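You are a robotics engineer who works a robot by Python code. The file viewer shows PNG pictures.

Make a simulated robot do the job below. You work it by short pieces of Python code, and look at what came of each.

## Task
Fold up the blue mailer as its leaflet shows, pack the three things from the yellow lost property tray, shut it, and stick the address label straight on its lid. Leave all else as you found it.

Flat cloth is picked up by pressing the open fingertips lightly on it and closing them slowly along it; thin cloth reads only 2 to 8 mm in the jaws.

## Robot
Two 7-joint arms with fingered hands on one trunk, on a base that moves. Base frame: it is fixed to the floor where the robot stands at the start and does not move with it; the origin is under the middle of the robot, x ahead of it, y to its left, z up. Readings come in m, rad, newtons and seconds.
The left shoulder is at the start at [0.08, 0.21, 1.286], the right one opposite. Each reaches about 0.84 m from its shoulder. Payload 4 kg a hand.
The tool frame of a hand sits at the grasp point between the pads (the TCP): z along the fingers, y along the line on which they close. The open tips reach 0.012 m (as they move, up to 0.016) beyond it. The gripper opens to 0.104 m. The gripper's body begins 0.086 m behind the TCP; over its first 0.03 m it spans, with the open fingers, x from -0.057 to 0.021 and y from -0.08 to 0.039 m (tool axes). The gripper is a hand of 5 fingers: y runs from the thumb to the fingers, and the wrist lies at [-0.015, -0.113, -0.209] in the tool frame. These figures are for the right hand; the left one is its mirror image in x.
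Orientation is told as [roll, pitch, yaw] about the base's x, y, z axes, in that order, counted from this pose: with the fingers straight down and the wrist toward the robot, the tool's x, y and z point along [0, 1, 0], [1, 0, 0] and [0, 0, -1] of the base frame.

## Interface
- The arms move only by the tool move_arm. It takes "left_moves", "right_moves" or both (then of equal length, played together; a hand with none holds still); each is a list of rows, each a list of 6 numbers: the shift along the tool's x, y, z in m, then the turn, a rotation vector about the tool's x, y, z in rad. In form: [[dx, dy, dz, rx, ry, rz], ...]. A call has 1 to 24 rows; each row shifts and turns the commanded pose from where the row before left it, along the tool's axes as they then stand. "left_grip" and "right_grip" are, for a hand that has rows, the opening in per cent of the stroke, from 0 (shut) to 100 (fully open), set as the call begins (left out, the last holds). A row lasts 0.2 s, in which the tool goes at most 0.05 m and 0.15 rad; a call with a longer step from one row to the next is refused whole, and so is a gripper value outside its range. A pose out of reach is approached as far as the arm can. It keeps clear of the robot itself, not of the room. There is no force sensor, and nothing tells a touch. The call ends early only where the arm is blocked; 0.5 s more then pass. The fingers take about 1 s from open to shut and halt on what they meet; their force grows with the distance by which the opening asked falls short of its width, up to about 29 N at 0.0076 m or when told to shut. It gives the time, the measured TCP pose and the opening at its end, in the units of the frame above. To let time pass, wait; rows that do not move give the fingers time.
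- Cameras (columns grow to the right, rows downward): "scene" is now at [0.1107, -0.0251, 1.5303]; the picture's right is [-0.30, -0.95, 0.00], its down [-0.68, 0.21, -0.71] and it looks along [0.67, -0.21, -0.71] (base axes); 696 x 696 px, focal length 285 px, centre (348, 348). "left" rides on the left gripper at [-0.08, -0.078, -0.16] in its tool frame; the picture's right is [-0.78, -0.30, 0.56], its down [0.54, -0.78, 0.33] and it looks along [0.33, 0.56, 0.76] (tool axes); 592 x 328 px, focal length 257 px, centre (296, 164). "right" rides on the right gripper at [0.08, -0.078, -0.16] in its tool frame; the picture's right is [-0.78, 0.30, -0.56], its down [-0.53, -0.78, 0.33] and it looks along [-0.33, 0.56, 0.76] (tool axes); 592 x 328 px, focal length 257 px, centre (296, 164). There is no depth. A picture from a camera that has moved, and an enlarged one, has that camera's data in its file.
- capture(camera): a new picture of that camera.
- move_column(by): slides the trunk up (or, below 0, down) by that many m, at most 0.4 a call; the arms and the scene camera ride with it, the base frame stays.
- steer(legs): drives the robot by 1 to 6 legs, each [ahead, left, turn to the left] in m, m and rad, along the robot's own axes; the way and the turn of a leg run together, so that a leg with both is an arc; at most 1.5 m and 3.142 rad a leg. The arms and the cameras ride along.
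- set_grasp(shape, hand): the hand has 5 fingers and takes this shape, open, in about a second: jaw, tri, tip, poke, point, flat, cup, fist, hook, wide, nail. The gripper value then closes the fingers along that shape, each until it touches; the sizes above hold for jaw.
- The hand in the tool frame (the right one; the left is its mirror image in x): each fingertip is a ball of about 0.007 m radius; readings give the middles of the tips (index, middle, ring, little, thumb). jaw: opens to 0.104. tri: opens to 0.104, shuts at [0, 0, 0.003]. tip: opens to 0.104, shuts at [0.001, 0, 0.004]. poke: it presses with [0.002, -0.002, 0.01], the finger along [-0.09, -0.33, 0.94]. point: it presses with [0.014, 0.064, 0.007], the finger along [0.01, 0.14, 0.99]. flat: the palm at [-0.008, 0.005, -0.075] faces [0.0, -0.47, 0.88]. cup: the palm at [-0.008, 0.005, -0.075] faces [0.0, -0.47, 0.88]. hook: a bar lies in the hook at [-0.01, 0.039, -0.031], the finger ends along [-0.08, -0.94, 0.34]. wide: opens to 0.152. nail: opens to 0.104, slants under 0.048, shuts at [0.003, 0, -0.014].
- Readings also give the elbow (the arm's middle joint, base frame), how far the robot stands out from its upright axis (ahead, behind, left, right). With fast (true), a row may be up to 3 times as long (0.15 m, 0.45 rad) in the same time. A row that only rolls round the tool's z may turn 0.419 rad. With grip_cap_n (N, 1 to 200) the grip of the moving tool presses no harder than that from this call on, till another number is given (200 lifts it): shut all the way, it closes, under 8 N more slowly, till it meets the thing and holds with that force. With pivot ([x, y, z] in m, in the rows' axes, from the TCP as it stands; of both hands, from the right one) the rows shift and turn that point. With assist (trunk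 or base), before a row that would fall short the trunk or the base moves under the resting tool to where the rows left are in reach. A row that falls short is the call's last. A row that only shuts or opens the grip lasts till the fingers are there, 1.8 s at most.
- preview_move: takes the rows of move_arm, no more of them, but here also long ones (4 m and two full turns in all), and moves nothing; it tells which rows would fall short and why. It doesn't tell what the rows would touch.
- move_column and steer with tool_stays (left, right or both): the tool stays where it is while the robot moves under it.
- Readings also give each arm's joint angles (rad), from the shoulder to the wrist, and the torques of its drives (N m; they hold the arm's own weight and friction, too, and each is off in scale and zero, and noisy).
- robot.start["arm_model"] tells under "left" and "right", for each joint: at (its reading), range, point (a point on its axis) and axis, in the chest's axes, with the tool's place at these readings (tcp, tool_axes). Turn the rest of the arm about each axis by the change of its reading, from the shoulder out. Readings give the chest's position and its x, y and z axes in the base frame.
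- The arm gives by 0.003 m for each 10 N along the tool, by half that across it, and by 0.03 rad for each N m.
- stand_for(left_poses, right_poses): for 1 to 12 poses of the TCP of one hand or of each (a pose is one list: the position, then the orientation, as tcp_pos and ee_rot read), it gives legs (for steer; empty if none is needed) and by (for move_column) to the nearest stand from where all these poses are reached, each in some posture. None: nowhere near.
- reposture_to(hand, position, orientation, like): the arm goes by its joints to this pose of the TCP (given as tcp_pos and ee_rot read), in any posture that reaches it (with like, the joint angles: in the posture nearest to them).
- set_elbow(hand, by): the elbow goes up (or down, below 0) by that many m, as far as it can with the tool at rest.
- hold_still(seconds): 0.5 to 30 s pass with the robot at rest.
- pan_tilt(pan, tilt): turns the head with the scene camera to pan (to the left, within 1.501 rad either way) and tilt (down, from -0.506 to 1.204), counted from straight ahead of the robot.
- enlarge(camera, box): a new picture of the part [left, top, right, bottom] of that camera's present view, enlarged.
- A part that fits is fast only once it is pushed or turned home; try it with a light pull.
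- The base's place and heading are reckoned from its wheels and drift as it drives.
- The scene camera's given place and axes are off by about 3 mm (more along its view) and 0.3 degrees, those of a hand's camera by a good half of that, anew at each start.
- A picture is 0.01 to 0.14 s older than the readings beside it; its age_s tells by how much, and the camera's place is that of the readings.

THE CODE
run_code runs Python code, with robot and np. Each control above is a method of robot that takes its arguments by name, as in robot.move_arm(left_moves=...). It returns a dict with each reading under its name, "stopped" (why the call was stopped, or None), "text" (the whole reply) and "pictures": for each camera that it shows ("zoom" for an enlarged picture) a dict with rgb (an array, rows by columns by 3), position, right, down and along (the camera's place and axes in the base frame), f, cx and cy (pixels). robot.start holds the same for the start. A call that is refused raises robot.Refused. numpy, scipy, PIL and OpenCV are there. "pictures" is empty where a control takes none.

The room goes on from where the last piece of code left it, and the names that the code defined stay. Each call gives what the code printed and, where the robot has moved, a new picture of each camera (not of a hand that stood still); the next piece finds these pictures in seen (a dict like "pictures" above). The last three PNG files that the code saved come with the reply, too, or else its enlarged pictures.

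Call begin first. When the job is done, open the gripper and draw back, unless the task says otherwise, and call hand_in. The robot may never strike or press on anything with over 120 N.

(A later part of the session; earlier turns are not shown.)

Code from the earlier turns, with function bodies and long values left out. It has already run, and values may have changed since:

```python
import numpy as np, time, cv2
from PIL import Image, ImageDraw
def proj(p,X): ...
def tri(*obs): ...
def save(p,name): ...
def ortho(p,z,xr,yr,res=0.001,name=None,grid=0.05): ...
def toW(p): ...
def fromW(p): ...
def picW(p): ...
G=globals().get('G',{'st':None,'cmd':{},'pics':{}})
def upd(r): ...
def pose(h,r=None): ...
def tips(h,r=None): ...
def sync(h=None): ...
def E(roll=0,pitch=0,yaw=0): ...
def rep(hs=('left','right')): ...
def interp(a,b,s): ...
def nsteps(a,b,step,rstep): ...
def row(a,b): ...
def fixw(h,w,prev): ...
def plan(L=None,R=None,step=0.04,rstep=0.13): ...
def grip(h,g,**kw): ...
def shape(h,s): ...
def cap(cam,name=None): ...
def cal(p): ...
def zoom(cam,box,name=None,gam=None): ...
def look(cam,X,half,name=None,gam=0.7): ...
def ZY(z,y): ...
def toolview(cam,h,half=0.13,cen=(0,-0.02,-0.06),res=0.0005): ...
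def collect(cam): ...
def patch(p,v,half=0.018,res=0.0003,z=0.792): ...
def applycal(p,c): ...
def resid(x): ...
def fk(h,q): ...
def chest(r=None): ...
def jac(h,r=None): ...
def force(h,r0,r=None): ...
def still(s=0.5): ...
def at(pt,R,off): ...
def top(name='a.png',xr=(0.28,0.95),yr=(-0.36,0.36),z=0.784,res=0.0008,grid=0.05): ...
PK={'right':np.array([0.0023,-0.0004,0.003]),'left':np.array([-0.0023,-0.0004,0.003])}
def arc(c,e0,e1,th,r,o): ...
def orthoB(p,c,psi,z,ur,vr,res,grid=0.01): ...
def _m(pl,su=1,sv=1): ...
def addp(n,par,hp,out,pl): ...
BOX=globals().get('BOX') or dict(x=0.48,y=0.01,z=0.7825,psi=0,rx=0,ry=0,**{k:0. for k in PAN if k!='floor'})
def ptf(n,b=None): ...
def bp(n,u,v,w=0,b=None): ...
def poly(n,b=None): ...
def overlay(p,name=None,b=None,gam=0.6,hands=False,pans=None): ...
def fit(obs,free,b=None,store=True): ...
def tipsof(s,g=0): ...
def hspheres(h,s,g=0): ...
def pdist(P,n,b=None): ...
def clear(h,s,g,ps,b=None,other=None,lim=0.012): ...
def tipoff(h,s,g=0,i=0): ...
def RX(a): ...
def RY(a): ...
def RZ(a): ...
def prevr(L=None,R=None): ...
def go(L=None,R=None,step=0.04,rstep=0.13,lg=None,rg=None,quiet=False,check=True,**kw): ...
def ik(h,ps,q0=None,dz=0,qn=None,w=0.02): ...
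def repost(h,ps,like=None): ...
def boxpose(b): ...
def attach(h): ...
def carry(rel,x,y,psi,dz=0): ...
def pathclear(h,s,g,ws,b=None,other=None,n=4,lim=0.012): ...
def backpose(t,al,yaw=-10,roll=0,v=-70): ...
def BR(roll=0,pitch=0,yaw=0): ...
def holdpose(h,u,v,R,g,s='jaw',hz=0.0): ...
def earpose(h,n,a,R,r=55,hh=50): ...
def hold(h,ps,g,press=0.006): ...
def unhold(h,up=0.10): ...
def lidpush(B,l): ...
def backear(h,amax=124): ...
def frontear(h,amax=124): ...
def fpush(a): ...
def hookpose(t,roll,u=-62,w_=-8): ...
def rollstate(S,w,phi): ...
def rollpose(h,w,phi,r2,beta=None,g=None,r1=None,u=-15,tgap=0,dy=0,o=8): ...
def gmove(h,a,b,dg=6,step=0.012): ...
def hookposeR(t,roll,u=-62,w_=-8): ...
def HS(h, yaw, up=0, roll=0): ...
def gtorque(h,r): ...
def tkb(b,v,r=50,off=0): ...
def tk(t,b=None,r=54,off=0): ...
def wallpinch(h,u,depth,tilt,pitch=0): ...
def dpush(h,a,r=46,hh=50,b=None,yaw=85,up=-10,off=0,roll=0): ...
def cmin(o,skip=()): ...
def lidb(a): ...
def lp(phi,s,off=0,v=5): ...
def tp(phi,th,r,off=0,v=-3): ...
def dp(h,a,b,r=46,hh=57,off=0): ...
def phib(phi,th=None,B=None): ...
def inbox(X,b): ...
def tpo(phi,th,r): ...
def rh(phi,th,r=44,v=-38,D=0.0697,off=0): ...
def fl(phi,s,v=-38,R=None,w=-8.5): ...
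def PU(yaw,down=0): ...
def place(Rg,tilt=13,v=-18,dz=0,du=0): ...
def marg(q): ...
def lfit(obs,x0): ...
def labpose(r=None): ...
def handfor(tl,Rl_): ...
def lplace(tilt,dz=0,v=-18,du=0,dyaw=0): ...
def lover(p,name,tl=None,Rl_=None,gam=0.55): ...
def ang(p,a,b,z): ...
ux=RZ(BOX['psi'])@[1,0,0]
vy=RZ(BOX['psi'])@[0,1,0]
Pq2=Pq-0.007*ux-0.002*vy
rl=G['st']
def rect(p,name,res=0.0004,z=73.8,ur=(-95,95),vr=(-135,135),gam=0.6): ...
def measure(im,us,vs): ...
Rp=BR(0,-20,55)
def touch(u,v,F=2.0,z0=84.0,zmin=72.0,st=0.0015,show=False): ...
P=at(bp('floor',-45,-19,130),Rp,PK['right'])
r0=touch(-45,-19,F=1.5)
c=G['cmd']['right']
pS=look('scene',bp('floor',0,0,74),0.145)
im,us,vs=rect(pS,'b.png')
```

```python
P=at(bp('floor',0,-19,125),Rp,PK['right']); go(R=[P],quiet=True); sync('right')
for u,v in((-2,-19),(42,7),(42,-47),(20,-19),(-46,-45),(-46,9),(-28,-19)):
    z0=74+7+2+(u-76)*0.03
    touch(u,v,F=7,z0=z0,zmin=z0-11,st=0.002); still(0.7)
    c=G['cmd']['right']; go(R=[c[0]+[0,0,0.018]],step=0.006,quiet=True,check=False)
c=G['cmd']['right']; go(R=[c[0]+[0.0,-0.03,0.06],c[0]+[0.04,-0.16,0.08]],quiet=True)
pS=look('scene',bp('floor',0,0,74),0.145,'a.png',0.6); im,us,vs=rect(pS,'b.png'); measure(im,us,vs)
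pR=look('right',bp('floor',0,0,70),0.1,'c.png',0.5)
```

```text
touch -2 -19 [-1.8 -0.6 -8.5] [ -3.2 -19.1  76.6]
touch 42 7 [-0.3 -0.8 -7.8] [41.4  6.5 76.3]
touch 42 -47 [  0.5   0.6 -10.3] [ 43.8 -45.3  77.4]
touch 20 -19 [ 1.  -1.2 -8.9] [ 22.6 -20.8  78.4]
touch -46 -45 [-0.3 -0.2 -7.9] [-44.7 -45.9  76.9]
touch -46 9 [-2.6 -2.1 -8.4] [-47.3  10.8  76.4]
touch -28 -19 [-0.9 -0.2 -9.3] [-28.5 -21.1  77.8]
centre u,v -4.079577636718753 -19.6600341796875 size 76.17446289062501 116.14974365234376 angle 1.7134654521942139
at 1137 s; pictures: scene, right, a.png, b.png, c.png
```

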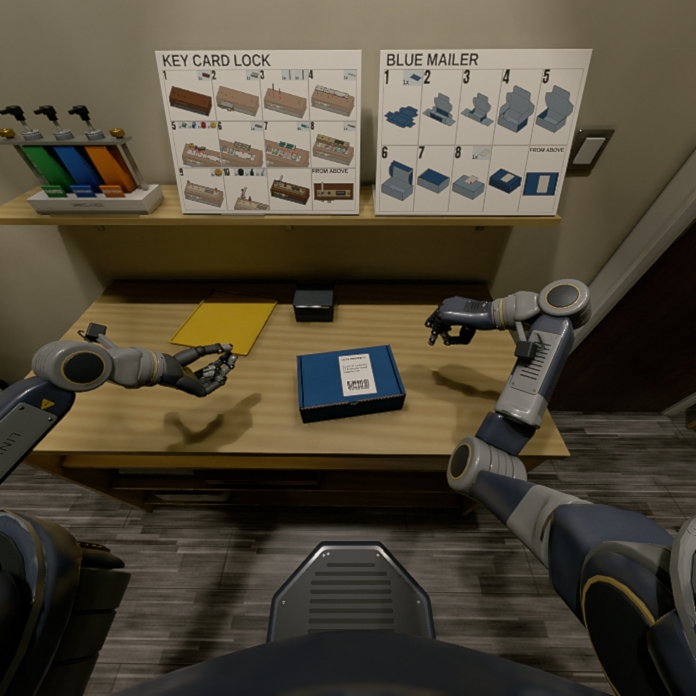

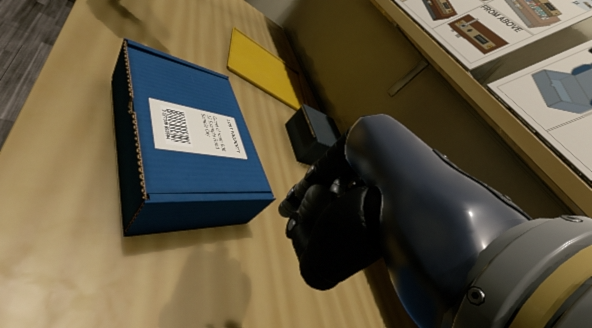

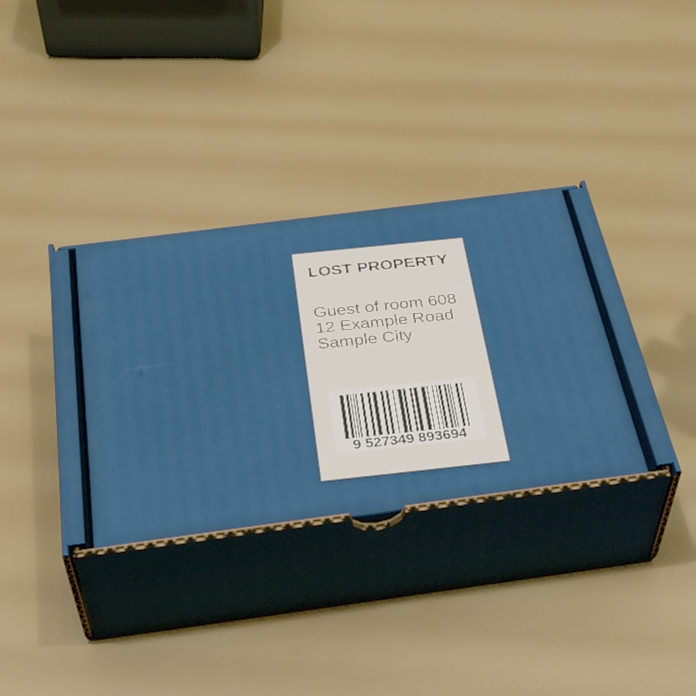

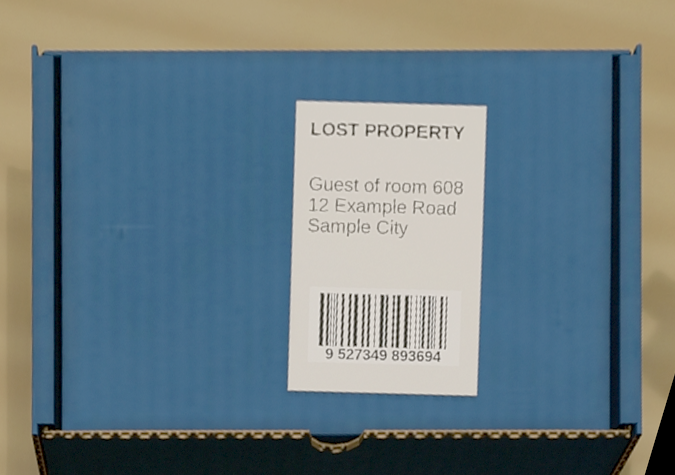

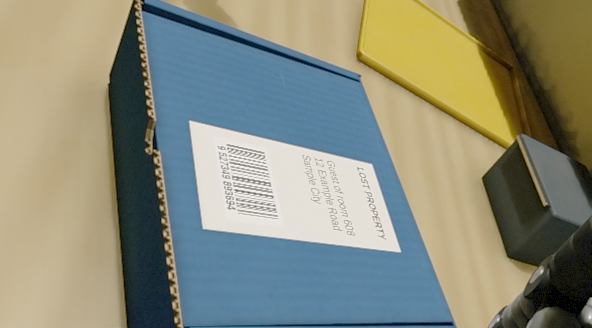

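```python
P=at(bp('floor',44,-19,125),Rp,PK['right']); go(R=[P],quiet=True); sync('right')
for v in(-19,4,-43):
    r0=touch(44,v,F=4,z0=83,zmin=73,st=0.0015)
    c=G['cmd']['right']; go(R=[c[0]-0.09*ux+0.003*vy+[0,0,-0.0018]],step=0.006,quiet=True); print('  end',force('right',r0).round(1),inbox(tips('right')[0],BOX))
    c=G['cmd']['right']; go(R=[c[0]+[0,0,0.02]],step=0.006,quiet=True,check=False)
c=G['cmd']['right']; go(R=[c[0]+[0.0,-0.03,0.06],c[0]+[0.04,-0.18,0.09]],quiet=True)
pS=look('scene',bp('floor',0,0,74),0.145,'a.png',0.6); im,us,vs=rect(pS,'b.png'); measure(im,us,vs)
```

```text
touch 44 -19 [ 0.5  0.5 -4.7] [ 43.3 -19.2  77.4]
  end [-3.9 -0.5 -7.9] [-42.2 -15.2  76.3]
touch 44 4 [ 1.3 -0.2 -4.8] [47.9  4.5 79.1]
  end [-3.1  0.3 -7.7] [-43.5   7.4  77.7]
touch 44 -43 [-0.3 -0.9 -4.6] [ 43.1 -40.6  78.2]
  end [-3.9 -0.9 -6.6] [-47.3 -40.3  77.6]
centre u,v -4.186450195312503 -19.541284179687523 size 76.21302490234375 116.08723144531251 angle 1.6929783821105957
at 1170 s; pictures: scene, right, a.png, b.png
```

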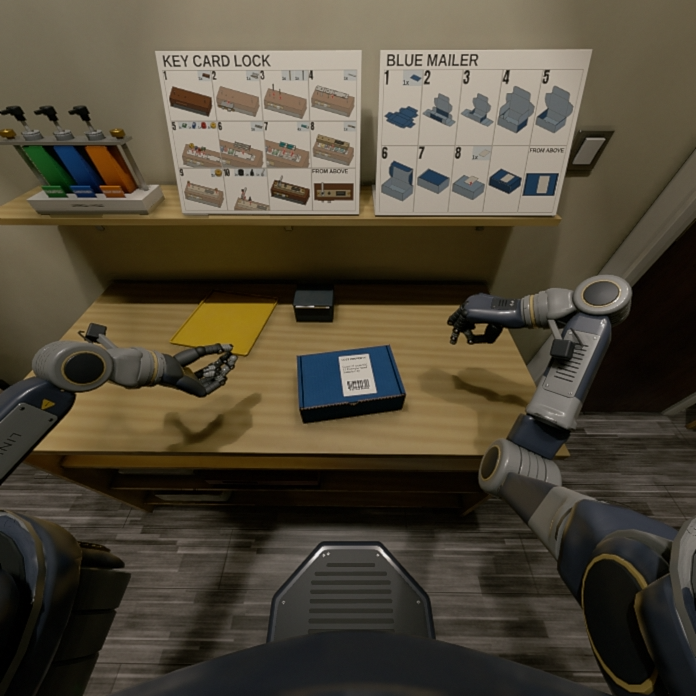

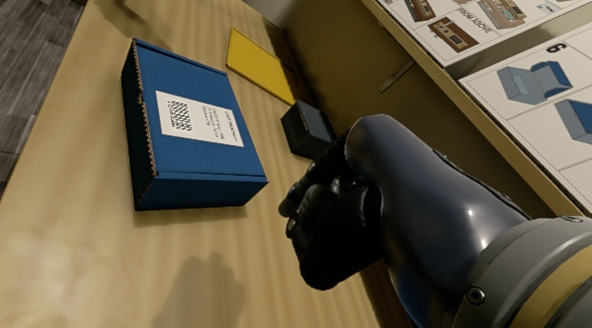

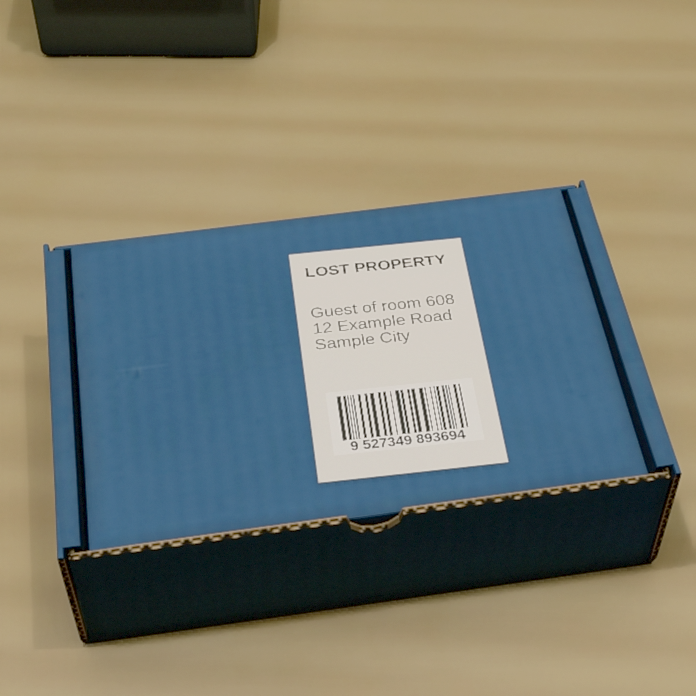

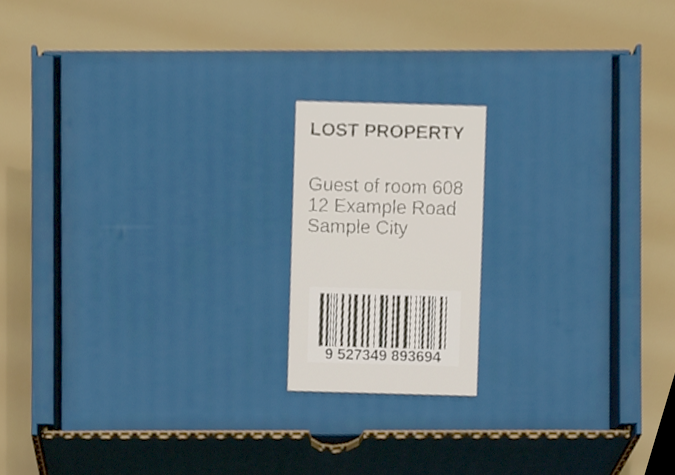

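```python
c=G['cmd']['right']; cl=G['cmd']['left']
go(R=[(np.array([0.46,-0.12,0.99]),BR(0,-30,35))],L=[(np.array([0.47,0.47,1.0]),cl[1])],quiet=True)
shape('left','jaw'); shape('right','jaw'); grip('left',100,grip_cap_n=200); grip('right',100,grip_cap_n=200)
upd(robot.move_column(by=0.15)); sync(); still(10); rep()
p0=picW(robot.start['pictures']['scene']); p0['cam']='scene'; p0=cal(p0)
p1=cap('scene')
a=ortho(p0,0.785,(0.35,1.0),(-0.35,0.85),0.002,grid=0.1); b_=ortho(p1,0.785,(0.35,1.0),(-0.35,0.85),0.002,grid=0.1)
Image.fromarray(np.vstack([a,b_])).save('a.png')
pS=look('scene',bp('floor',0,0,60),0.15,'b.png',0.55); save(p0,'c.png')
```

```text
left p [0.4668 0.4714 1.1502] rpy [  1.7  80.1 136.9] err mm [ 0.3 -0.5  0.4] deg 0.0 gap 0.0973 jaw q [ 1.78  1.26 -1.48  1.98 -1.38  1.16 -0.66]
right p [ 0.4618 -0.1182  1.1417] rpy [ -0.1 -29.8  42.7] err mm [ 0.7 -0.3  1.9] deg 0.1 gap 0.0964 jaw q [ 0.68  0.44  0.16  1.89  1.23 -1.9  -0.88]
at 1188 s; pictures: scene, right, left, a.png, b.png, c.png
```

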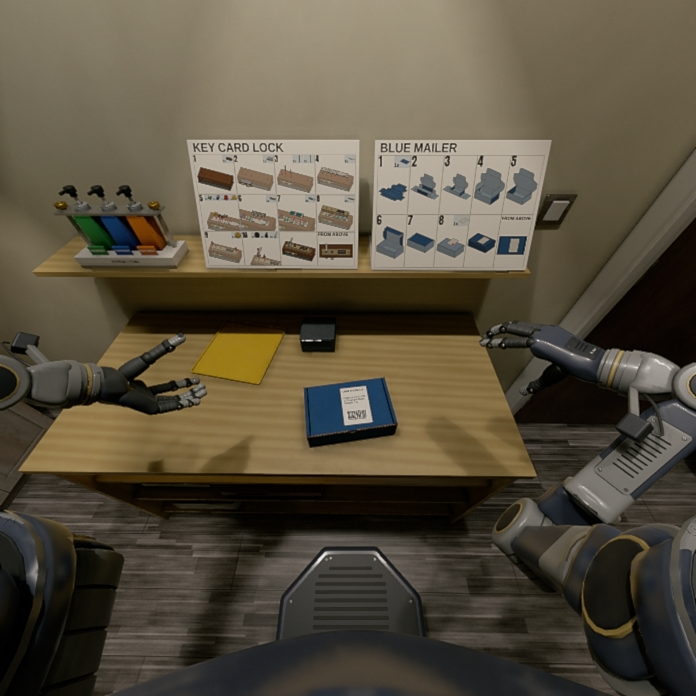

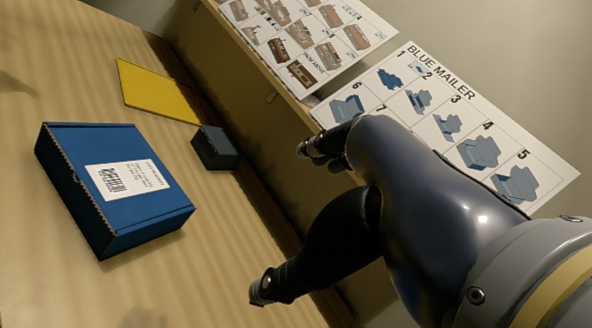

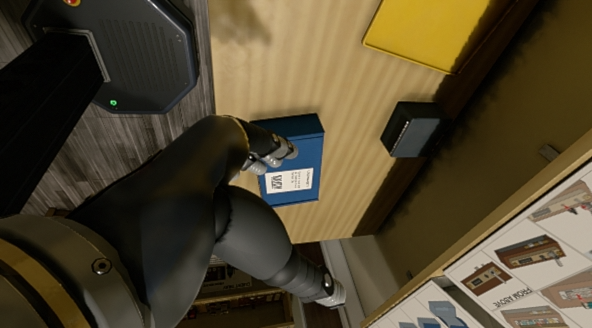

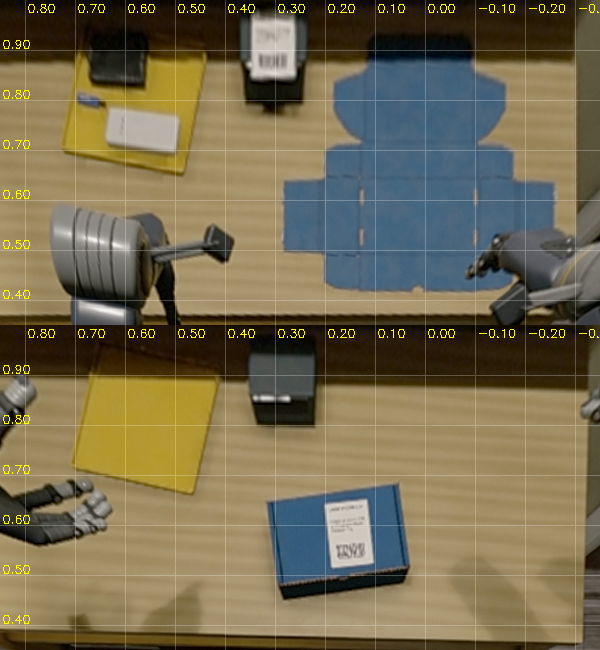

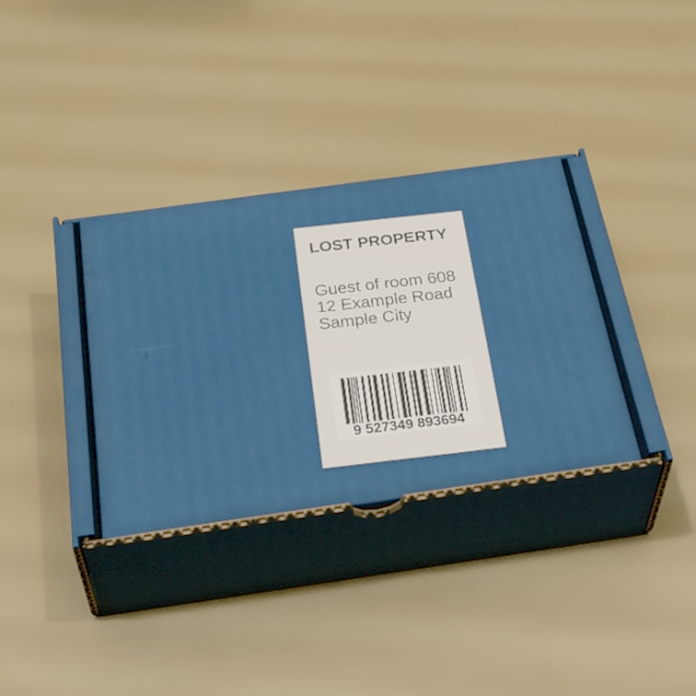

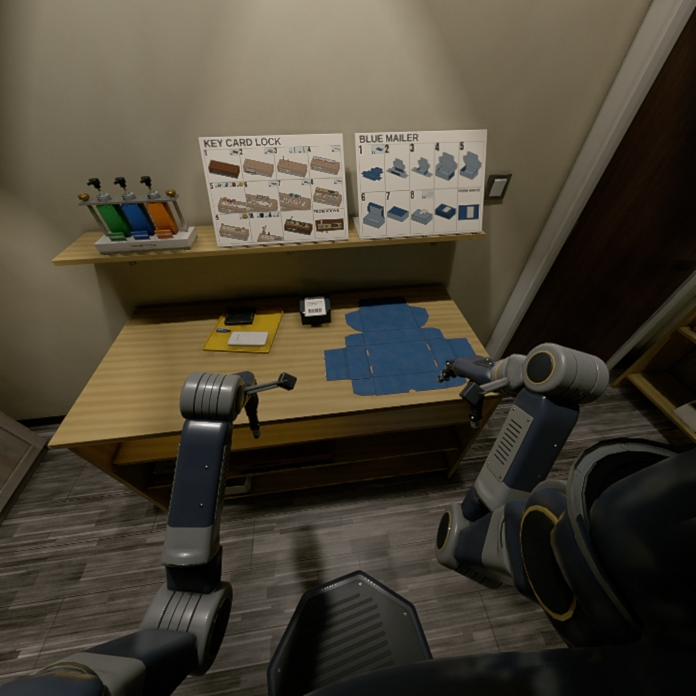

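Request:
hand_in()

```text
Handed in.
```

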